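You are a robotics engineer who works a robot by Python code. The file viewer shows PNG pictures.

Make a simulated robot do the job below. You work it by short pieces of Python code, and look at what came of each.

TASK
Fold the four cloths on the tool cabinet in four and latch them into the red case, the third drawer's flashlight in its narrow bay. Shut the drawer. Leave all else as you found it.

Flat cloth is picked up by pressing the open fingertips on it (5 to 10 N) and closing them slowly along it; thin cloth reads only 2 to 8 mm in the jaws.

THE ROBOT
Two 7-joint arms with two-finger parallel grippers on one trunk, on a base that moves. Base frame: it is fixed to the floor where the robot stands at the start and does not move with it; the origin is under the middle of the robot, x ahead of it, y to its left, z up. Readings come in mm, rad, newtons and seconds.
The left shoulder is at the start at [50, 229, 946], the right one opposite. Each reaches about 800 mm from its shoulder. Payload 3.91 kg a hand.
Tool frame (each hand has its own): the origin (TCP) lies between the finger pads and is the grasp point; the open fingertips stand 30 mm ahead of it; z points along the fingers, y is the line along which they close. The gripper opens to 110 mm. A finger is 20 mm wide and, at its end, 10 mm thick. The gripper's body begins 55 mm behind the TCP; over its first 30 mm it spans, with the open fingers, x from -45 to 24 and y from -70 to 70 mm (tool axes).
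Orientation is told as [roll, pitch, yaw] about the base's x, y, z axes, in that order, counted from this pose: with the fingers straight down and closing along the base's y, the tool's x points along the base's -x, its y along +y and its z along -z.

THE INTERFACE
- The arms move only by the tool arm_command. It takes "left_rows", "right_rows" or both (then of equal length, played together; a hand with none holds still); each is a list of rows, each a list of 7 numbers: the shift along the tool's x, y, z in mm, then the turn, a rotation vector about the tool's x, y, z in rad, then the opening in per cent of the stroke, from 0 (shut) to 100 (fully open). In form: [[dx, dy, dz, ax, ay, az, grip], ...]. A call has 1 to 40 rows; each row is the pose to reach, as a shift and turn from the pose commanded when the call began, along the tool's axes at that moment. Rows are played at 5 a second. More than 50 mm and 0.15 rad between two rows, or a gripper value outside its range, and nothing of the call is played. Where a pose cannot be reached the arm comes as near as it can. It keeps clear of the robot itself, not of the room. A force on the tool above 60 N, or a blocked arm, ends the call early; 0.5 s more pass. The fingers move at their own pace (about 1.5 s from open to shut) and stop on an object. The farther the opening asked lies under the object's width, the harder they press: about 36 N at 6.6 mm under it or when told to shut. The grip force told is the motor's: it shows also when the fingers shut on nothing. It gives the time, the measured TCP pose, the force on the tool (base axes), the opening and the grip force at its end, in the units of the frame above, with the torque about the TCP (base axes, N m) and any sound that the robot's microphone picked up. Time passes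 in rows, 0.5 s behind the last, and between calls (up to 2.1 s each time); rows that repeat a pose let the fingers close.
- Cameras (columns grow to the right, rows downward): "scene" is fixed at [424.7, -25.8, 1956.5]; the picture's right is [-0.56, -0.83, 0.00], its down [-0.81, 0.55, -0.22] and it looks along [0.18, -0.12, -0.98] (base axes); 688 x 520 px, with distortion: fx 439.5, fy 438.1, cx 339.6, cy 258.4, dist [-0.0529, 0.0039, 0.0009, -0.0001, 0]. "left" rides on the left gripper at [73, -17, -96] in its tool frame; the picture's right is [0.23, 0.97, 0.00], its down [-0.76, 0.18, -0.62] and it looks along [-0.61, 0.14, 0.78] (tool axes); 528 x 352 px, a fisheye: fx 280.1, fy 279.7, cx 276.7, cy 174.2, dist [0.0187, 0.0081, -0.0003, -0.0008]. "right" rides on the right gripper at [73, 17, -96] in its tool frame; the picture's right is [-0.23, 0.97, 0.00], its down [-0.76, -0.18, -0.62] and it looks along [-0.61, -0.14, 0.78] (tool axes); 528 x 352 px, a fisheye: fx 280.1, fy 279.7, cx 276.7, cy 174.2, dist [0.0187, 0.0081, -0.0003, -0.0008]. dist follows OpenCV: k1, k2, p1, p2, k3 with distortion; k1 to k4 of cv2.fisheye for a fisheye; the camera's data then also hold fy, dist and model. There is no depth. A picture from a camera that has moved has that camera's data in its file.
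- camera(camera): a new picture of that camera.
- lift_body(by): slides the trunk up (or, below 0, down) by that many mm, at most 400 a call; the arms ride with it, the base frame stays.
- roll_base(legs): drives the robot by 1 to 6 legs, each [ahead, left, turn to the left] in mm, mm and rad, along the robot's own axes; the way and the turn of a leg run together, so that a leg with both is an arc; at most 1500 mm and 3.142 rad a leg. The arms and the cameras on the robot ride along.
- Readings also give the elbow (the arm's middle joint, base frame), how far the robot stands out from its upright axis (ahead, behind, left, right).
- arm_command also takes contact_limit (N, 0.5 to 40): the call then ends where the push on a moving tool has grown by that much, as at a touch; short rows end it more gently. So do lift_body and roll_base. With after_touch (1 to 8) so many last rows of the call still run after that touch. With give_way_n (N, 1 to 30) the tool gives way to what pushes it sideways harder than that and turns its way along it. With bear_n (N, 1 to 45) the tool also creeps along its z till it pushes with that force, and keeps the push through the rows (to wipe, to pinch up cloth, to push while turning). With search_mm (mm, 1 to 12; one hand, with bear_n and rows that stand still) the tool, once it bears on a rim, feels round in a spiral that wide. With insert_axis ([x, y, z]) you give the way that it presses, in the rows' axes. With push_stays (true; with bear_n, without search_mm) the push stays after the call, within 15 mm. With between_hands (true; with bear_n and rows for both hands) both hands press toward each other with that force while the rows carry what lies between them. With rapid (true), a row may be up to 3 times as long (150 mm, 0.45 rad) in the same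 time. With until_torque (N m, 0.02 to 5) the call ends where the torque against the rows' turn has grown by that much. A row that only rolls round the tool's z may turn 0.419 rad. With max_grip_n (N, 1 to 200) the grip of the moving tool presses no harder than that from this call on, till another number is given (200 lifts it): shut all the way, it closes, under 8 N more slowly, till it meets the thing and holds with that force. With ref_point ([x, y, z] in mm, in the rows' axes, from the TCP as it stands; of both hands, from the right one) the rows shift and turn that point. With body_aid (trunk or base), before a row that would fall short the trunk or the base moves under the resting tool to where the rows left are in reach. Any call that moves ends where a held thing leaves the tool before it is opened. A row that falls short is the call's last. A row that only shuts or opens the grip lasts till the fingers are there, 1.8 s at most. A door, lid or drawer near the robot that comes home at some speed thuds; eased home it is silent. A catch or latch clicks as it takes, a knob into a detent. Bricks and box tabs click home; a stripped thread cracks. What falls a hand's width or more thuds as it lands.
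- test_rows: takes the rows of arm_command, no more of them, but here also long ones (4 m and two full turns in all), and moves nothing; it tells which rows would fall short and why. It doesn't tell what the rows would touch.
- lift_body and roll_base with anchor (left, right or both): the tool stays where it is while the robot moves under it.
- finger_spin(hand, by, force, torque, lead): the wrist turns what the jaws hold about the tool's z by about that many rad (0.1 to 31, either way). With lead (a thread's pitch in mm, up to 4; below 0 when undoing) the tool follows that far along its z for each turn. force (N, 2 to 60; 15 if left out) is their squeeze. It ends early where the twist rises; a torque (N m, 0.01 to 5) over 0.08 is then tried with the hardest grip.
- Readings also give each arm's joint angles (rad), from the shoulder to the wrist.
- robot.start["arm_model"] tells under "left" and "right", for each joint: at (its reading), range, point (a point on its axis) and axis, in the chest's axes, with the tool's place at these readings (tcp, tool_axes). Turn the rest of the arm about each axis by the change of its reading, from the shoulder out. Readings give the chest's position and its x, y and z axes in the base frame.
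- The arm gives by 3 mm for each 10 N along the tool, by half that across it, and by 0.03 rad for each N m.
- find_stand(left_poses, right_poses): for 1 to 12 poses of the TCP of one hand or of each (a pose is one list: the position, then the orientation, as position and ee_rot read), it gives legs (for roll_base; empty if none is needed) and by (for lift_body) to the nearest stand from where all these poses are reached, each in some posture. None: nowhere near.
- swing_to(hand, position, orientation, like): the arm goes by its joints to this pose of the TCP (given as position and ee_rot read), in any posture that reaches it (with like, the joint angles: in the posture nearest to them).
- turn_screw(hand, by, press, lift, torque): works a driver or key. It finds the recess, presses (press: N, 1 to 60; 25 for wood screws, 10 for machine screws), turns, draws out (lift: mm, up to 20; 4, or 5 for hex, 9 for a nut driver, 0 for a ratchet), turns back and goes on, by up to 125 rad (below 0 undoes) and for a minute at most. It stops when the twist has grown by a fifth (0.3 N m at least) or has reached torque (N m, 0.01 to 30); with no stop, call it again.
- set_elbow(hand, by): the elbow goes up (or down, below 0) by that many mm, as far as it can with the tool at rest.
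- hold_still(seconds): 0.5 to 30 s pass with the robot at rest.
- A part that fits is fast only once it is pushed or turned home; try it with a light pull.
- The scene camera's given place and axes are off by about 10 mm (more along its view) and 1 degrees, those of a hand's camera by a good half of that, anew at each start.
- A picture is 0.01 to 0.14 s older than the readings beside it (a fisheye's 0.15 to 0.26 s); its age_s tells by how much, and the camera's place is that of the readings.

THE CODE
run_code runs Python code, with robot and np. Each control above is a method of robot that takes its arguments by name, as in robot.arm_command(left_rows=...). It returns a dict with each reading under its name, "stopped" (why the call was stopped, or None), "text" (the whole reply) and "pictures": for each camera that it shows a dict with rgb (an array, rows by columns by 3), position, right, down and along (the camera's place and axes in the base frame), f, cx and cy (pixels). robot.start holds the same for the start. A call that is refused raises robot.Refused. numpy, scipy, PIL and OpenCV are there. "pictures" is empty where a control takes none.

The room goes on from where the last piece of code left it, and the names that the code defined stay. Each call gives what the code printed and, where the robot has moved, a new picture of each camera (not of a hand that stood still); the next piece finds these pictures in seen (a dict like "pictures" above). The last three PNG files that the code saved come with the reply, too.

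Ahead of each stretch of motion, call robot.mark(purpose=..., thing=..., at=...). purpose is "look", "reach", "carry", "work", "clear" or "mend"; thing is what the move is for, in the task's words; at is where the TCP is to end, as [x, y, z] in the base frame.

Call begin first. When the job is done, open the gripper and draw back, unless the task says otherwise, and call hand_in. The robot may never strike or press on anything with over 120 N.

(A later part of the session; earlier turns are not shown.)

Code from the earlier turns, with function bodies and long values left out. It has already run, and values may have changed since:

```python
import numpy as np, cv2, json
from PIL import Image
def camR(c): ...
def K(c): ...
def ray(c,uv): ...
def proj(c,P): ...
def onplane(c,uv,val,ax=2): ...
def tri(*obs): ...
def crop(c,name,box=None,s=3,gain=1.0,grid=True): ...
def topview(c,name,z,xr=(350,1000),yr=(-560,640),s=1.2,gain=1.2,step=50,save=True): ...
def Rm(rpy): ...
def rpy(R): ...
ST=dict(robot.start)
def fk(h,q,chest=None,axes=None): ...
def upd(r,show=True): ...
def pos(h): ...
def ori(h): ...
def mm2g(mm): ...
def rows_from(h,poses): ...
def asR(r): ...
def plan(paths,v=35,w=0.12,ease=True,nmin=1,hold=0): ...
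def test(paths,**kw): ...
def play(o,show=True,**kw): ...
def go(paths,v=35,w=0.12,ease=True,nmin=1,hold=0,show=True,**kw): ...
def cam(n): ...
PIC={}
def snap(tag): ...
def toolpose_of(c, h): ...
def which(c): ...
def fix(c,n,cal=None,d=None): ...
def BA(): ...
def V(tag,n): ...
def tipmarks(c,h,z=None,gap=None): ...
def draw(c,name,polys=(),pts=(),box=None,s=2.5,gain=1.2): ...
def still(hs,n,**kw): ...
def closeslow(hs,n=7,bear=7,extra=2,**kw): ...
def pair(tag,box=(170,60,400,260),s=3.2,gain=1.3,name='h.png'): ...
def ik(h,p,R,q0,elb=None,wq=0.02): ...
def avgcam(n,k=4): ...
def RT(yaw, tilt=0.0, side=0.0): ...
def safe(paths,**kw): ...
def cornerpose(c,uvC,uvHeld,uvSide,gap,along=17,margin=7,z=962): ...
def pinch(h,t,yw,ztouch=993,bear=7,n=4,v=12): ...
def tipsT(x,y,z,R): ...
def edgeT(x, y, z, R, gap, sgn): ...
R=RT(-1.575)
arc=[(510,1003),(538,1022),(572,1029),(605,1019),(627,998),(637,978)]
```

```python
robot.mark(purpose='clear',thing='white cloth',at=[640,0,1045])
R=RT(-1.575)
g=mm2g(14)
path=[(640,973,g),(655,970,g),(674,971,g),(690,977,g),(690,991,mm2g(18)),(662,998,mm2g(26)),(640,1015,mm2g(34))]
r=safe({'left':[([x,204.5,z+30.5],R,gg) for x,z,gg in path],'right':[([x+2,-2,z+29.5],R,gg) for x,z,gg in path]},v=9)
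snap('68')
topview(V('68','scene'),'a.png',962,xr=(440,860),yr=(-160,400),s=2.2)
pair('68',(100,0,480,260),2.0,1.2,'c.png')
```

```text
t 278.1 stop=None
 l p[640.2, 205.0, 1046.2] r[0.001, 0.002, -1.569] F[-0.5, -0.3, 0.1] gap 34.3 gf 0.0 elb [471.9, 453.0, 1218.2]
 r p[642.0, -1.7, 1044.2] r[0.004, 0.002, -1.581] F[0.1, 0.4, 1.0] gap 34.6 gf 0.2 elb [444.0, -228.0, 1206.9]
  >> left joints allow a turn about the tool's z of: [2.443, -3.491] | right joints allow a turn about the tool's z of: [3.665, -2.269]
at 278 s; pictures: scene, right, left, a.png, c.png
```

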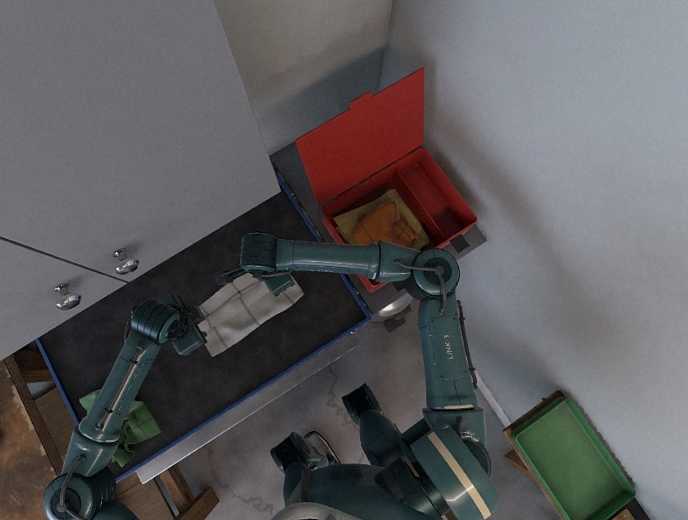

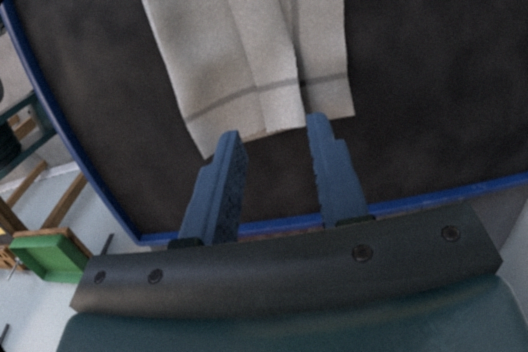

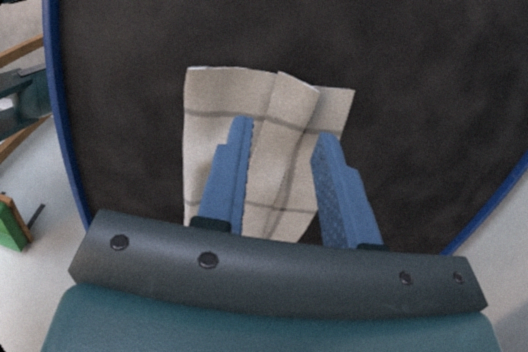

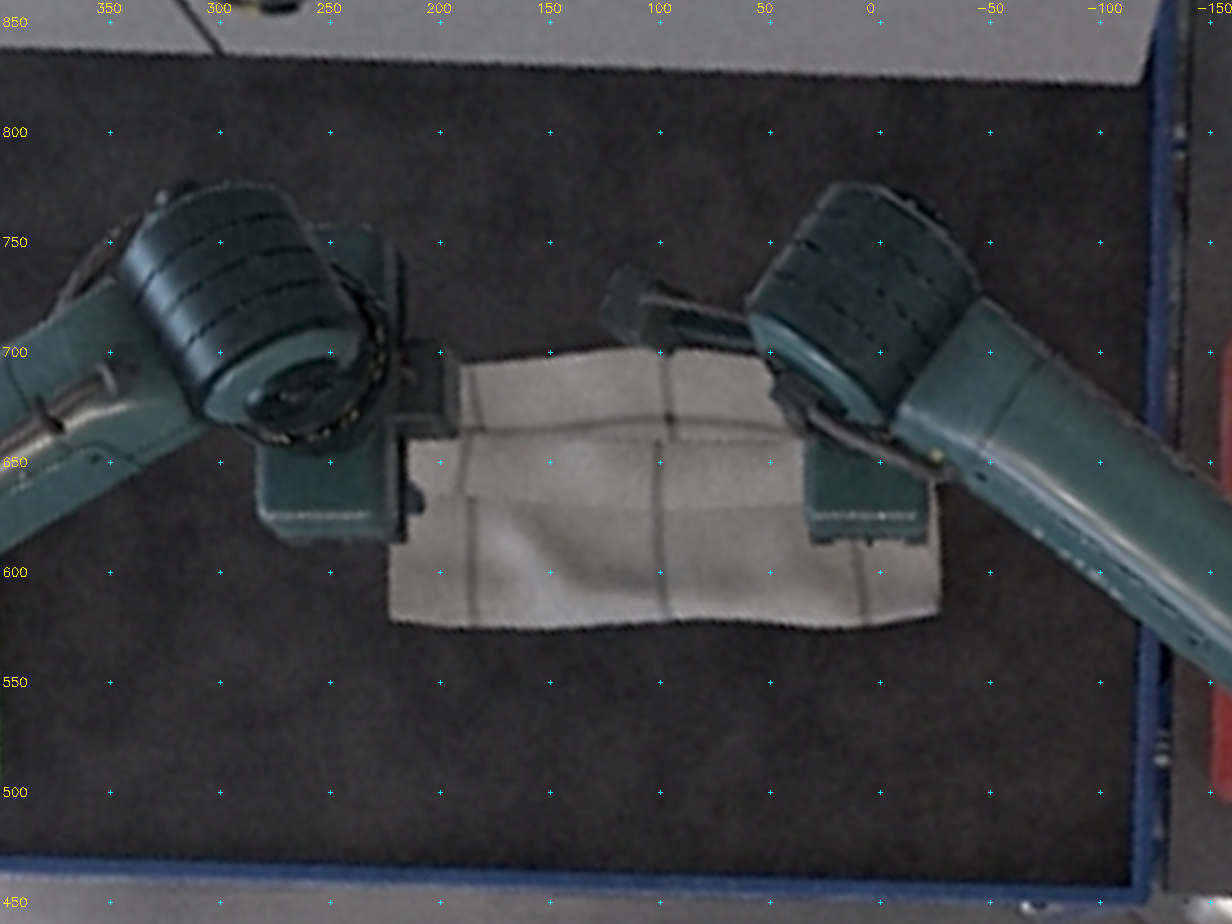

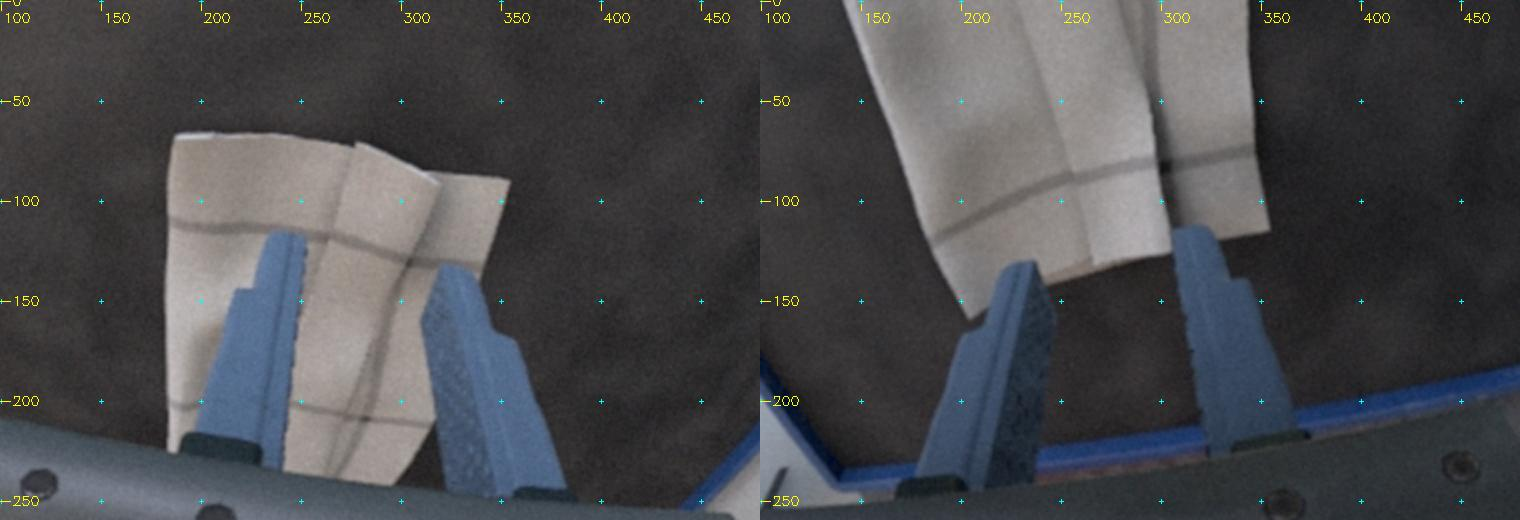

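```python
a=topview(V('68','left'),'a.png',965,xr=(560,720),yr=(120,260),s=5,step=20)
b=topview(V('68','right'),'b.png',965,xr=(560,720),yr=(-60,80),s=5,step=20)
Image.fromarray(np.hstack([a,b])).save('c.png')
```

```text
at 278 s; pictures: a.png, b.png, c.png
```

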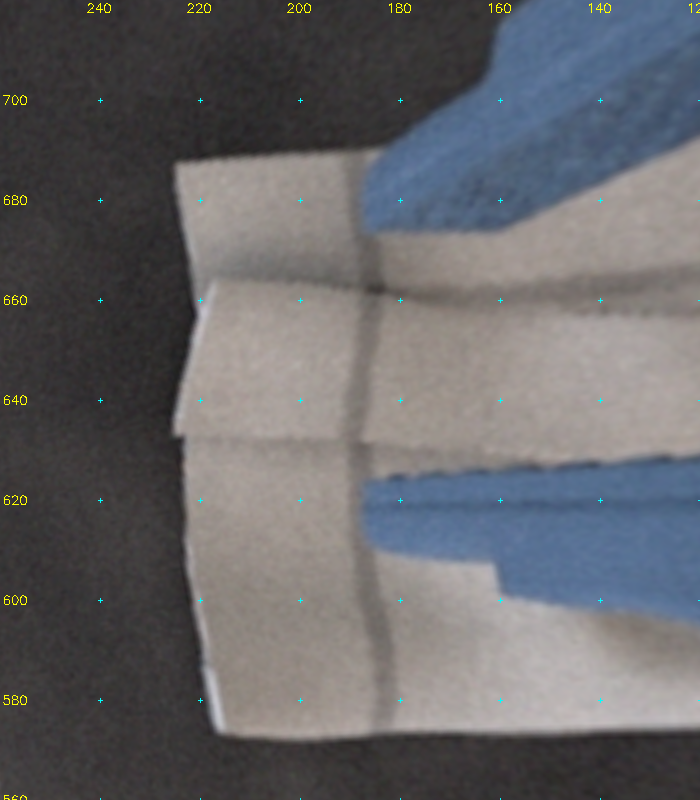

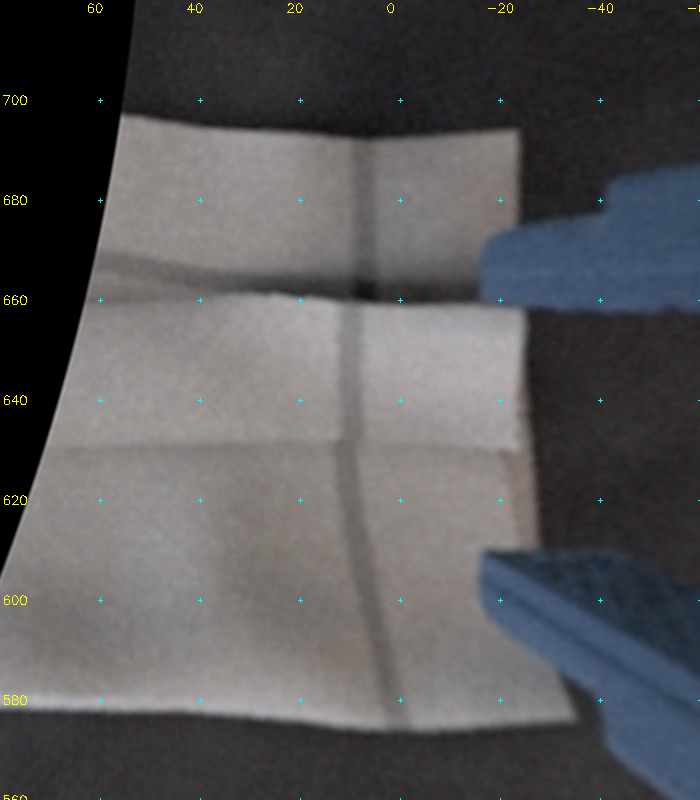

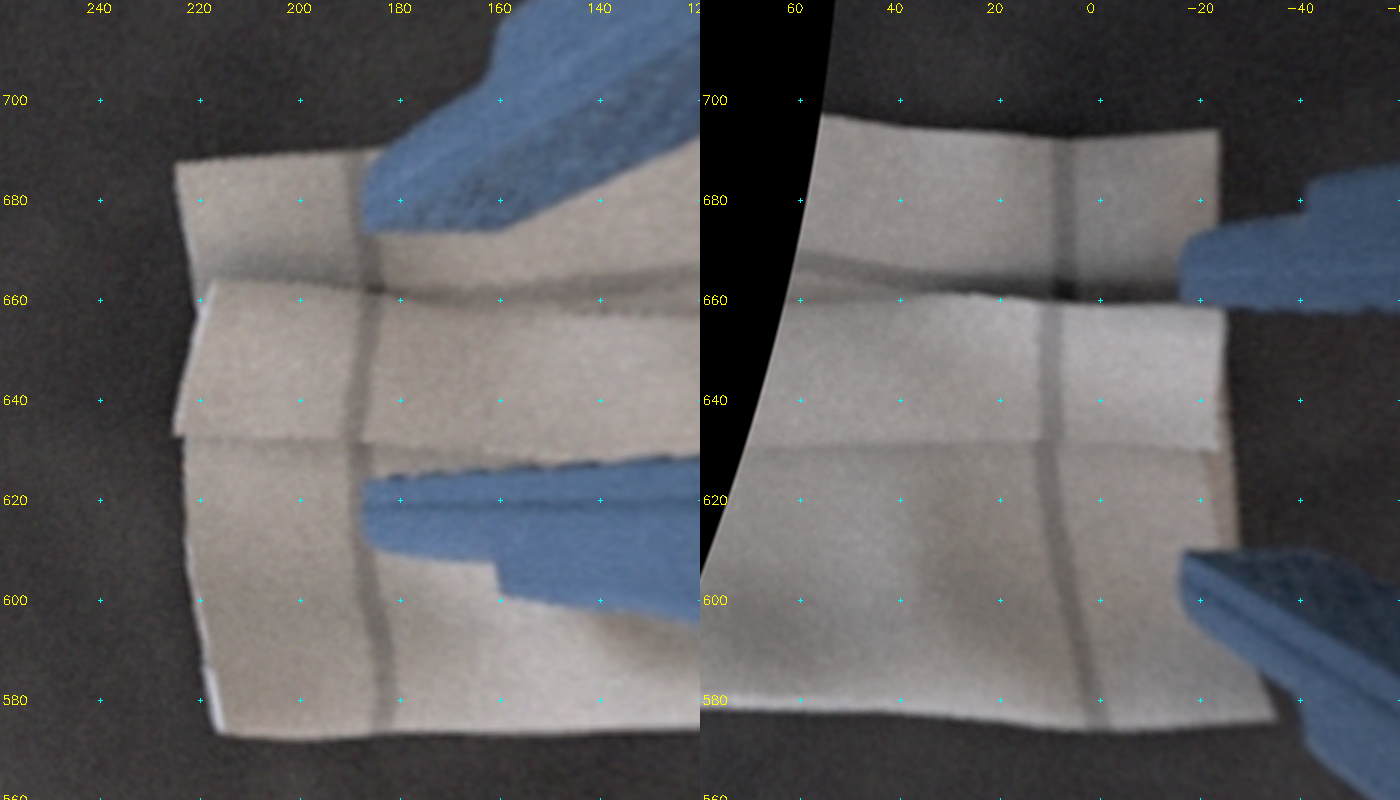

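```python
robot.mark(purpose='mend',thing='white cloth',at=[644,4,990])
R=RT(-1.575);g=mm2g(14)
r=safe({'left':[([618,197,1012],R,g),([612,196,998],R,g),([612,196,990.2],R,g)],'right':[([618,3,1010],R,g),([611,4,996.5],R,g),([611,4,988.6],R,g)]},v=13)
snap('69a')
pl,pr=pos('left').copy(),pos('right').copy()
r=go({'left':[(pl+[31,0,0],None,mm2g(76))],'right':[(pr+[31,0,0],None,mm2g(76))]},nmin=10,ease=False,hold=1)
snap('69')
pair('69a',(100,0,480,260),2.0,1.2,'b.png')
pair('69',(100,0,480,260),2.0,1.2,'c.png')
topview(V('69','scene'),'a.png',962,xr=(440,860),yr=(-160,400),s=2.2)
```

```text
t 280.1 stop=None
 l p[611.6, 195.4, 991.8] r[0.004, 0.002, -1.573] F[-0.4, 0.0, 5.9] gap 14.3 gf 0.1 elb [469.9, 460.1, 1192.9]
 r p[610.8, 3.4, 990.3] r[0.0, 0.0, -1.574] F[0.3, 0.3, 5.3] gap 12.2 gf 0.8 elb [435.9, -241.2, 1181.9]
  >> left joints allow a turn about the tool's z of: [2.443, -3.491] | right joints allow a turn about the tool's z of: [3.491, -2.443]
t 282.6 stop=None
 l p[642.1, 194.9, 992.4] r[0.002, -0.01, -1.576] F[-1.5, -0.4, 5.6] gap 75.2 gf 0.2 elb [474.1, 445.0, 1190.9]
 r p[641.1, 4.0, 990.1] r[0.0, 0.002, -1.567] F[-1.2, 1.1, 4.5] gap 75.6 gf 0.0 elb [445.0, -224.0, 1181.9]
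  >> left joints allow a turn about the tool's z of: [2.443, -3.491] | right joints allow a turn about the tool's z of: [3.665, -2.269]
at 283 s; pictures: scene, right, left, b.png, c.png, a.png
```

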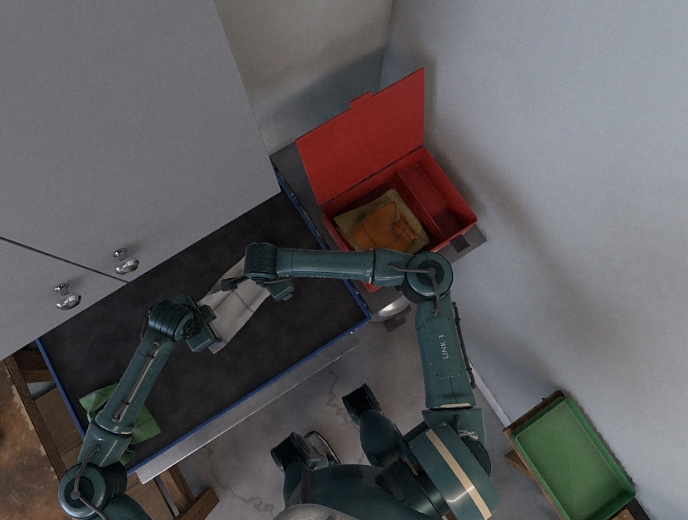

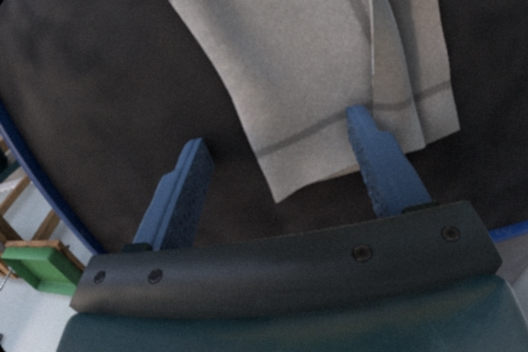

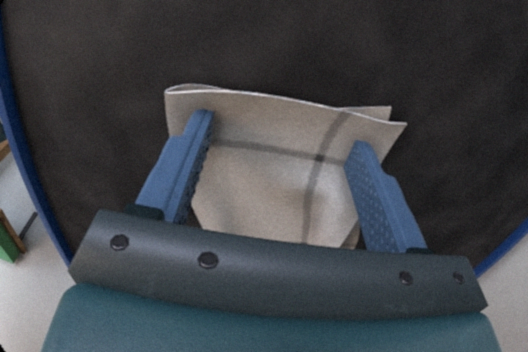

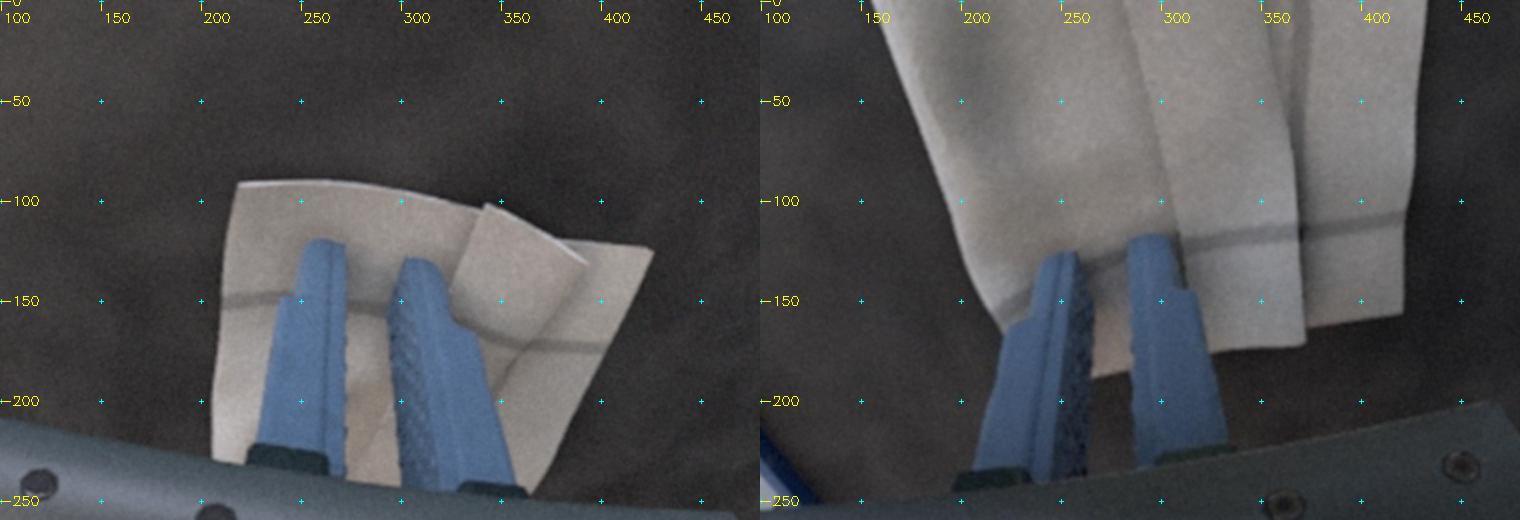

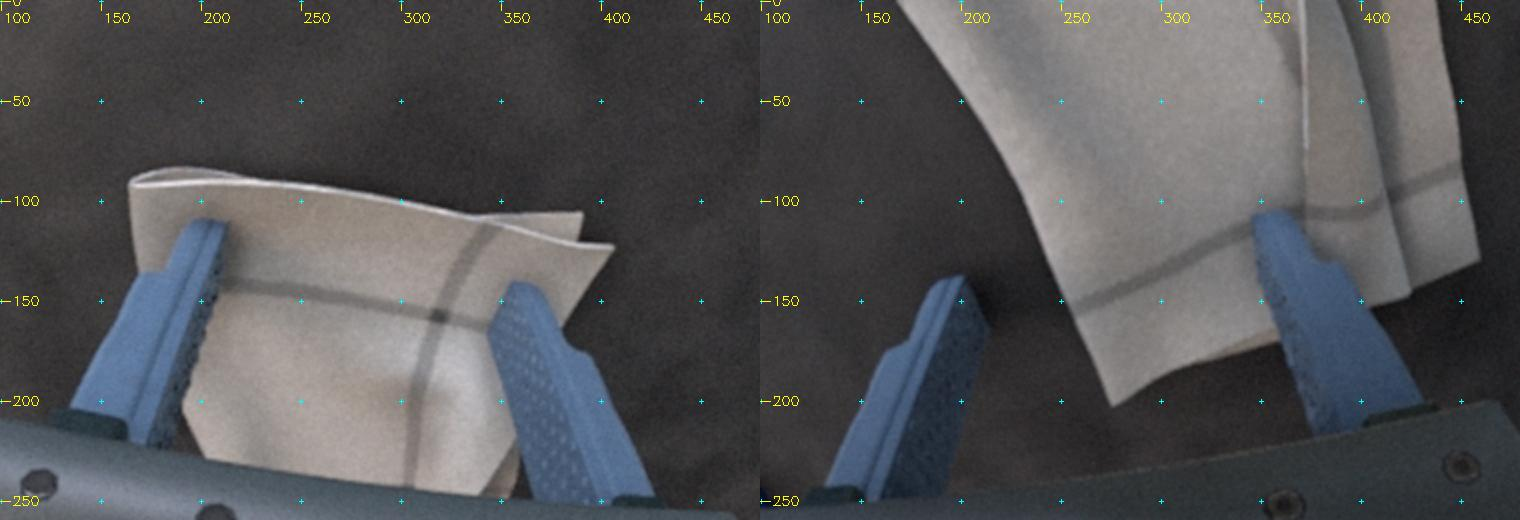

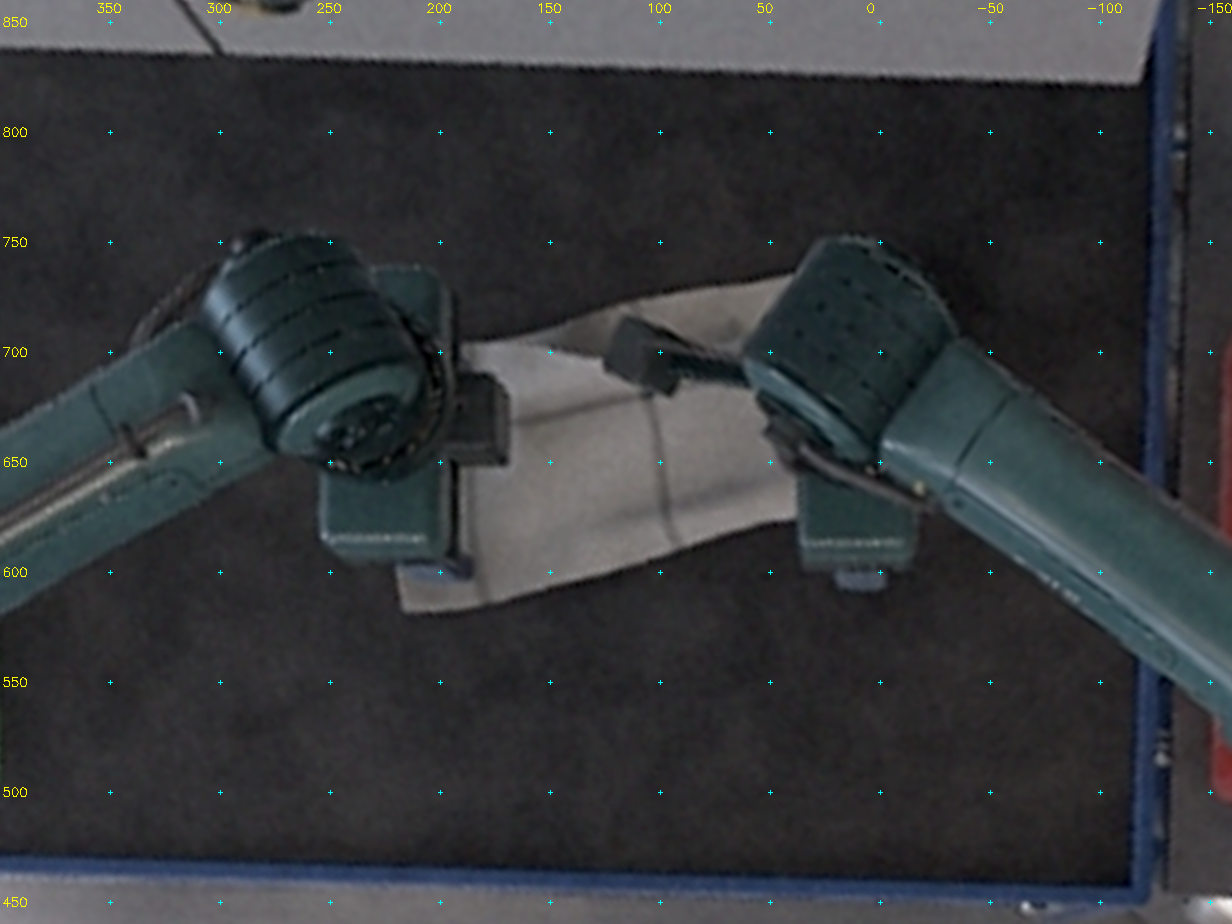

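```python
robot.mark(purpose='mend',thing='white cloth',at=[637,5,990])
R=RT(-1.50,0.035)
r=safe({'right':[([643,4,1003],None,mm2g(70)),([664,5,1003],R,mm2g(29)),([663,5,996],R,mm2g(28)),([662.5,5,988.8],R,mm2g(28))]},v=8)
snap('70a')
pr=pos('right').copy()
r=go({'right':[(pr+[-26,-1,0.2],RT(-1.55,0.025),mm2g(84))]},nmin=10,ease=False,hold=1)
snap('70')
pair('70a',(100,0,480,260),2.0,1.2,'b.png')
pair('70',(100,0,480,260),2.0,1.2,'c.png')
topview(V('70','scene'),'a.png',962,xr=(440,860),yr=(-160,400),s=2.2)
```

```text
t 284.4 stop=None
 l p[642.2, 195.1, 992.4] r[0.002, -0.01, -1.576] F[-1.1, -1.1, 5.1] gap 75.2 gf 0.2 elb [474.1, 445.0, 1190.9]
 r p[663.1, 4.6, 990.4] r[0.03, -0.002, -1.506] F[-0.1, 0.3, 7.5] gap 27.6 gf 0.0 elb [450.9, -212.9, 1183.1]
  >> right joints allow a turn about the tool's z of: [3.665, -2.094]
t 286.8 stop=None
 l p[642.2, 195.1, 992.4] r[0.002, -0.011, -1.578] F[-1.4, -1.2, 5.7] gap 75.2 gf 0.1 elb [473.1, 445.0, 1190.9]
 r p[637.5, 3.8, 990.9] r[0.025, -0.002, -1.546] F[1.9, 0.8, 7.9] gap 83.6 gf 0.1 elb [442.9, -227.8, 1181.8]
  >> right joints allow a turn about the tool's z of: [3.665, -2.269]
at 287 s; pictures: scene, right, b.png, c.png, a.png
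```

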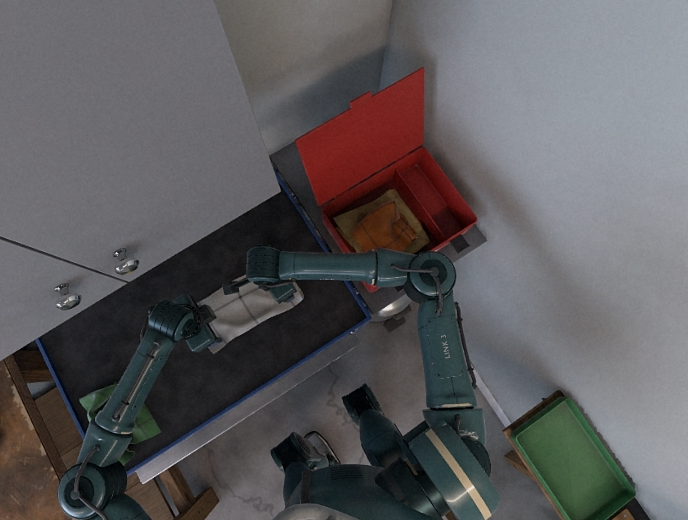

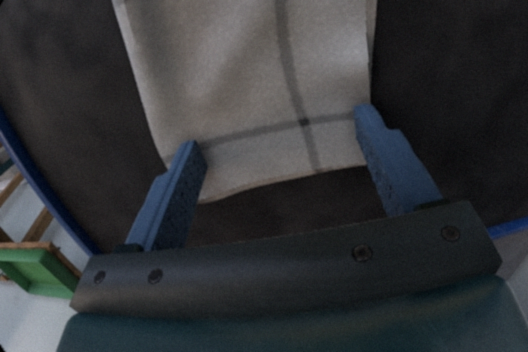

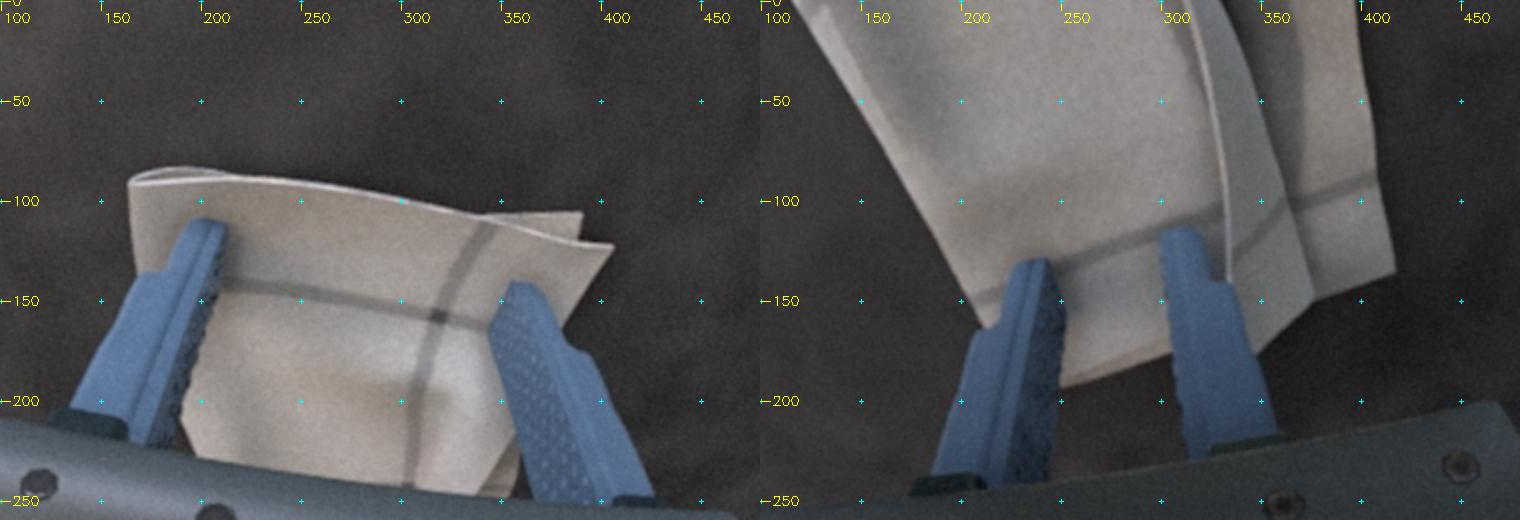

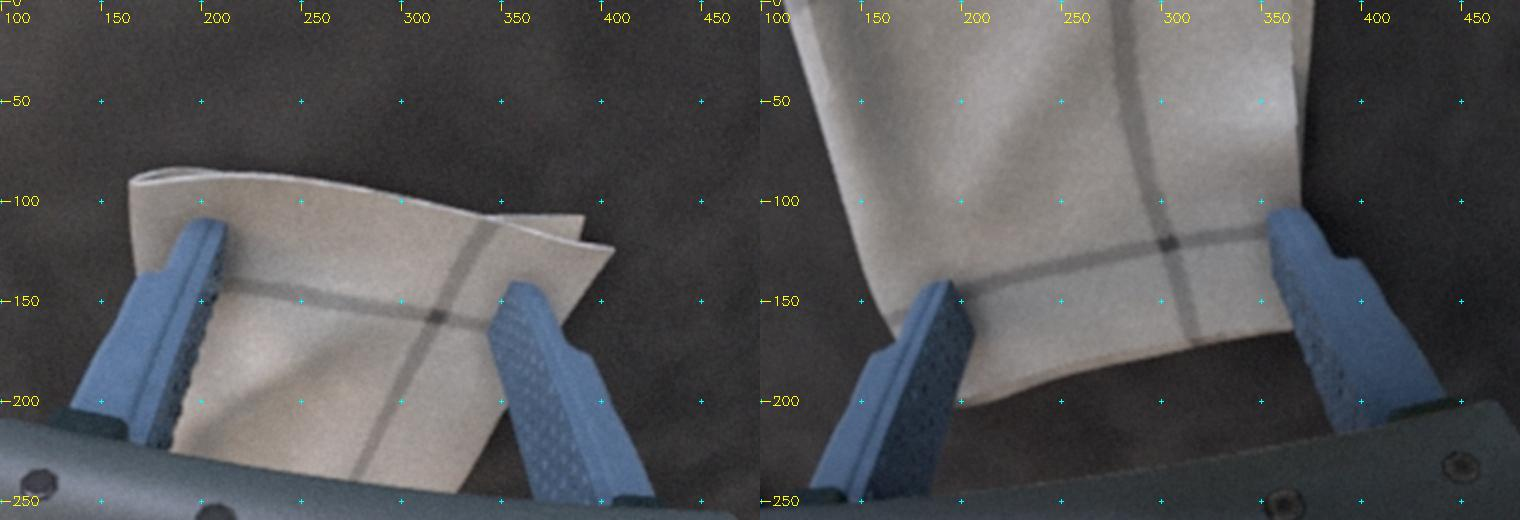

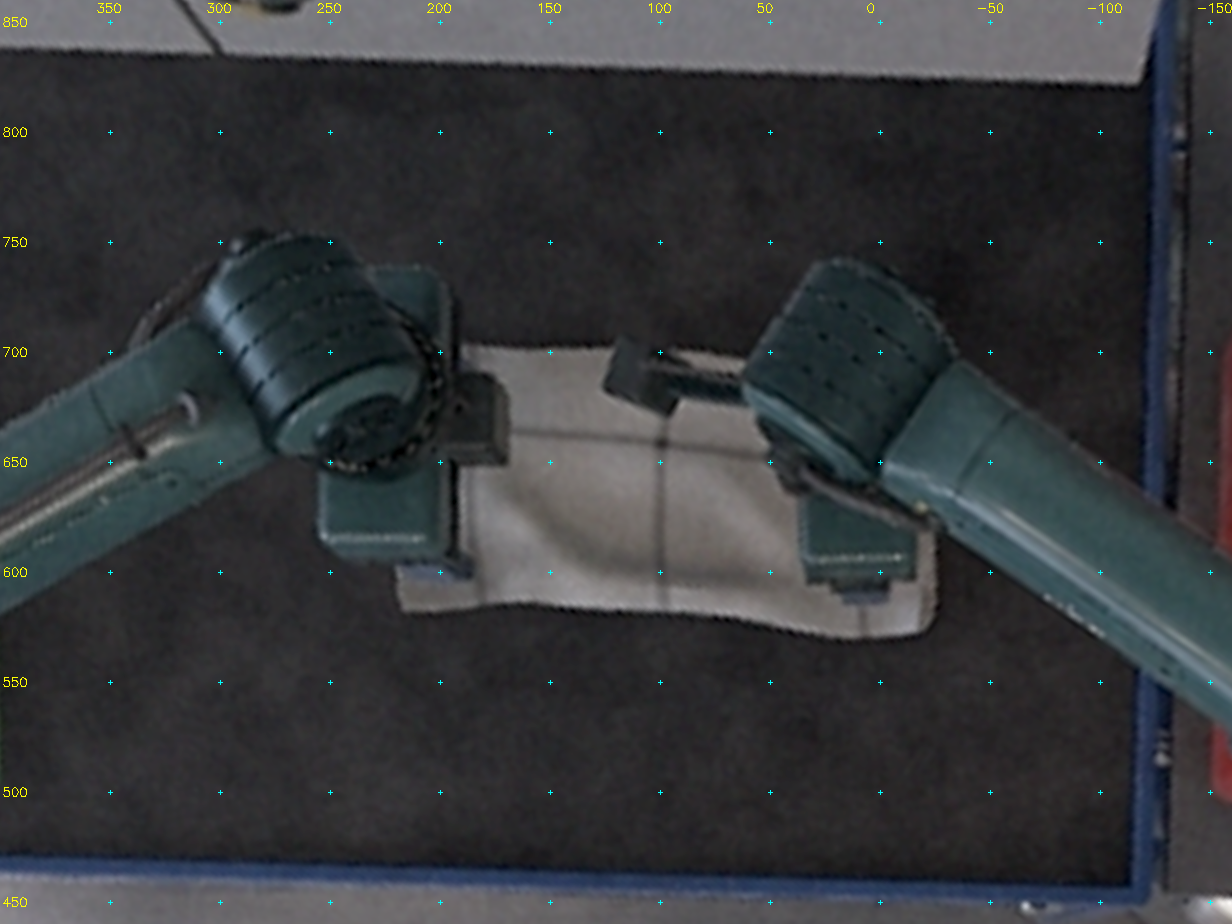

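```python
robot.mark(purpose='reach',thing='white cloth',at=[636,98,1020])
r=safe({'left':[([640,197,1018],None,None),([590,300,1060],RT(-1.6),mm2g(40)),([535,405,1075],RT(-1.6),mm2g(10))],
        'right':[([635,5,1018],RT(-1.5),None),([630,45,1032],RT(-0.85),None),([636,98,1024],RT(-0.07),mm2g(84))]},v=26,w=0.14)
snap('71')
c=V('71','right')
draw(c,'b.png',tipmarks(None,'right',963),[],None,2.4)
topview(V('71','scene'),'a.png',962,xr=(440,860),yr=(-160,400),s=2.2)
topview(c,'c.png',963,xr=(540,740),yr=(-50,250),s=4,step=20)
```

```text
t 290.1 stop=None
 l p[535.4, 404.8, 1074.0] r[0.004, 0.005, -1.597] F[-0.4, -0.4, 0.2] gap 10.1 gf 0.0 elb [346.9, 634.9, 1221.0]
 r p[635.7, 97.3, 1020.4] r[0.0, 0.0, -0.073] F[0.1, 0.4, 1.1] gap 84.0 gf 0.1 elb [473.0, -155.2, 1197.2]
  >> left joints allow a turn about the tool's z of: [2.269, -3.665] | right joints allow a turn about the tool's z of: [5.061, -0.873]
at 290 s; pictures: scene, right, left, b.png, a.png, c.png
```

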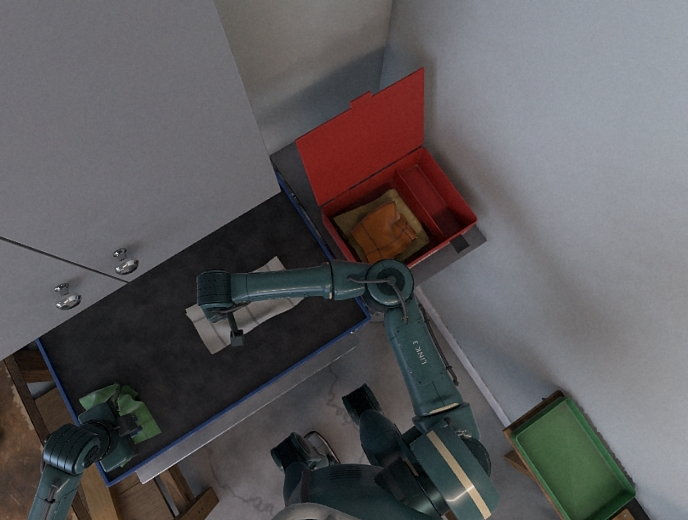

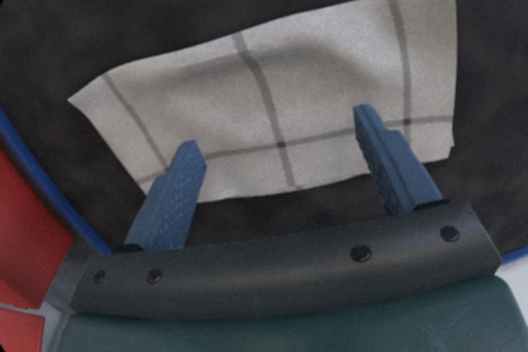

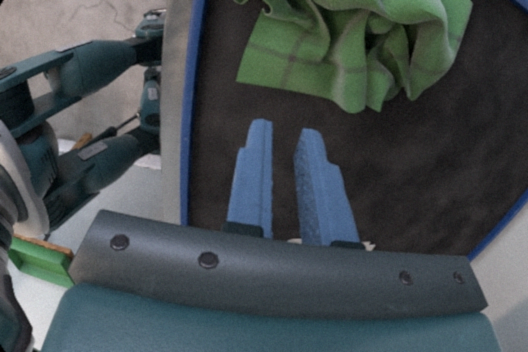

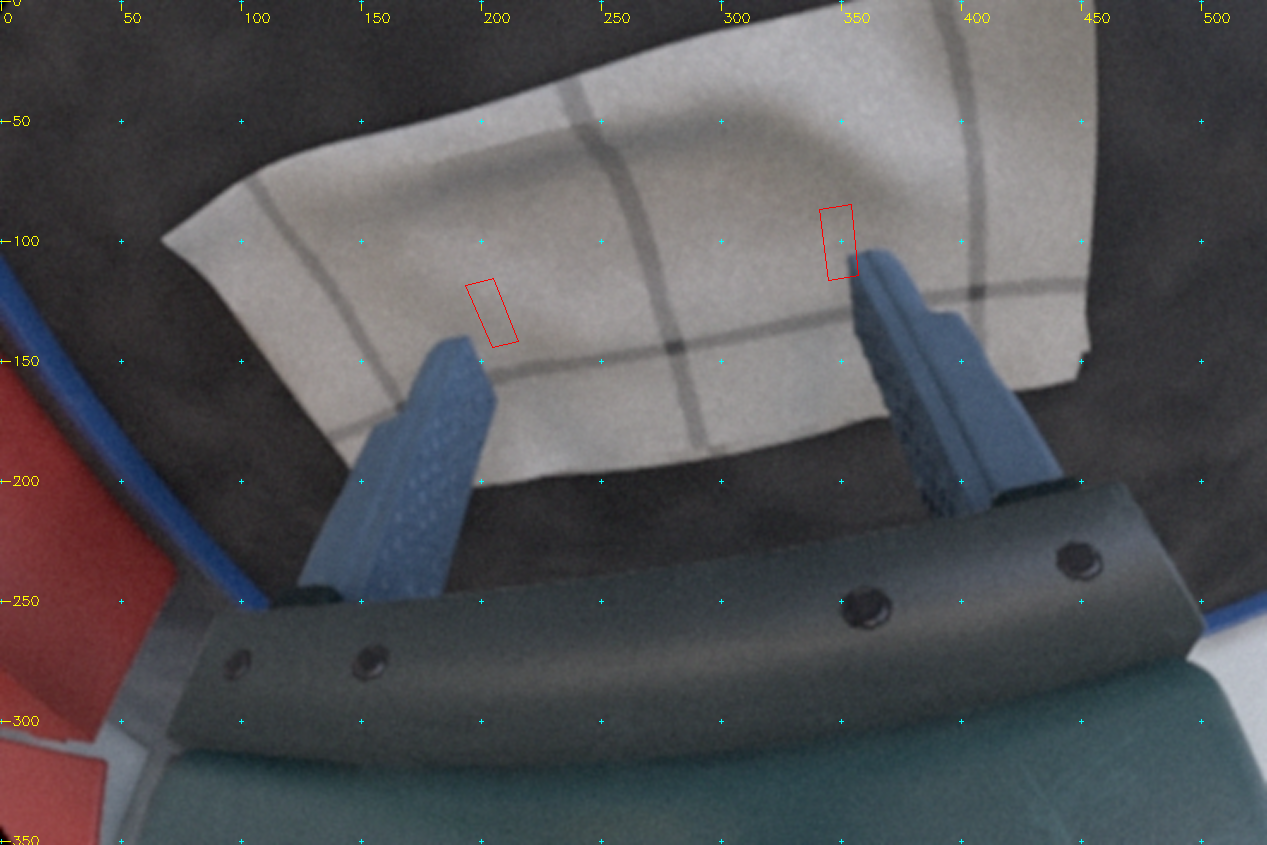

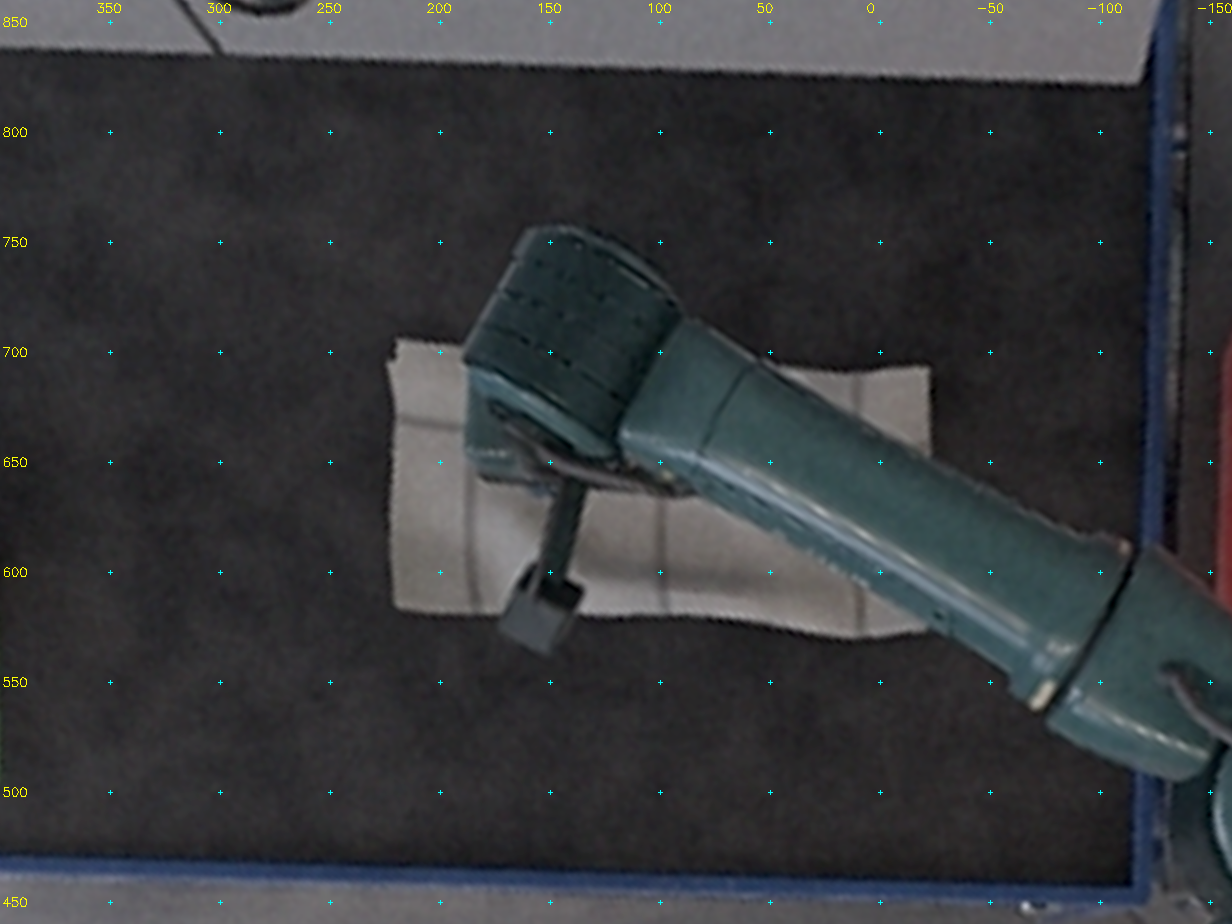

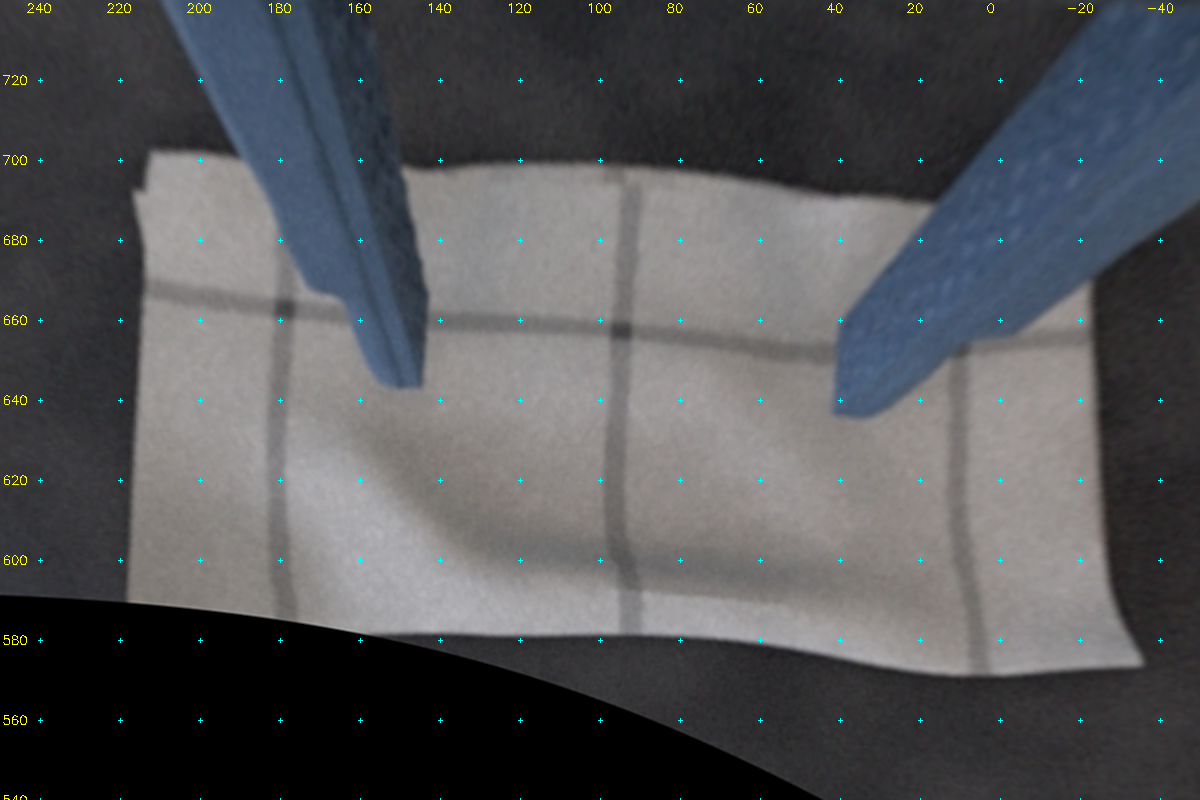

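```python
robot.mark(purpose='reach',thing='white cloth',at=[640,95,990])
t0=np.array(ST['right_torque'])
go({'right':[([640,95.5,1000],RT(-0.04),None),([640,95.5,988.5],None,None)]},v=14,nmin=3,show=False)
still(['right'],2,bear_n=8)
print('torque',t0,ST['right_torque'])
snap('72a')
```

```text
t 291.8 stop=None
 l p[535.1, 404.8, 1074.1] r[0.004, 0.005, -1.597] F[-0.4, -0.3, 0.4] gap 10.1 gf 0.0 elb [347.0, 633.9, 1221.0]
 r p[640.1, 96.4, 989.9] r[-0.002, -0.002, -0.04] F[-0.4, -0.2, 7.6] gap 84.0 gf 0.3 elb [472.0, -153.0, 1181.8]
  >> right joints allow a turn about the tool's z of: [5.061, -0.873]
torque [-0.05  0.02  0.  ] [-0.17, 0.02, 0.0]
at 292 s; pictures: scene, right
```

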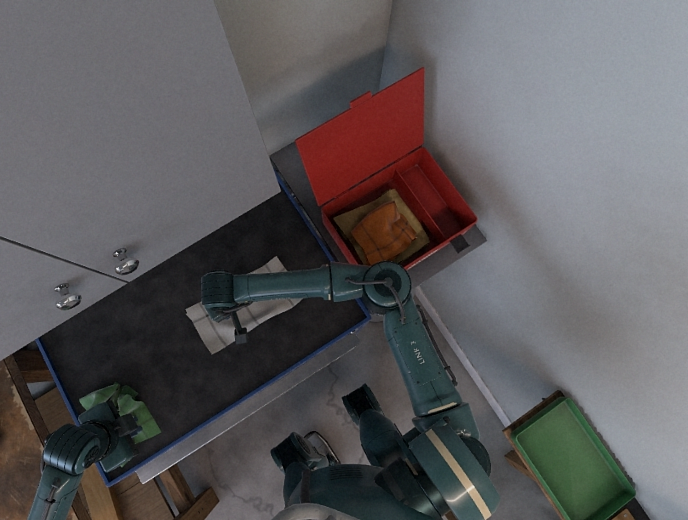

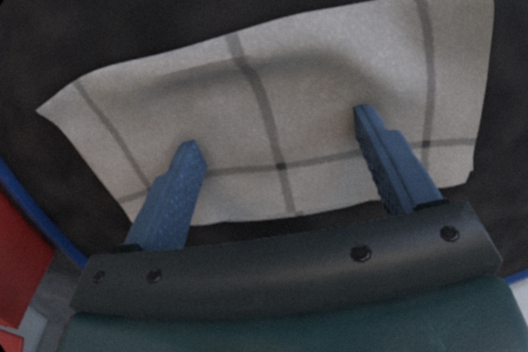

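```python
closeslow(['right'],n=8,bear=8,extra=1)
snap('72')
crop(PIC['72']['right'],'b.png',(80,0,460,260),3.2,1.2)
topview(V('72','scene'),'a.png',962,xr=(500,780),yr=(-80,280),s=3)
```

```text
t 295.4 stop=None
 l p[535.1, 405.0, 1074.1] r[0.004, 0.005, -1.597] F[-0.5, -0.4, 0.3] gap 10.1 gf 0.0 elb [347.0, 633.9, 1221.0]
 r p[639.8, 96.7, 990.4] r[0.0, -0.003, -0.037] F[0.8, 0.8, 9.0] gap 3.5 gf 15.3 elb [472.0, -153.0, 1181.8]
  >> right joints allow a turn about the tool's z of: [5.061, -0.873]
at 295 s; pictures: scene, right, b.png, a.png
```

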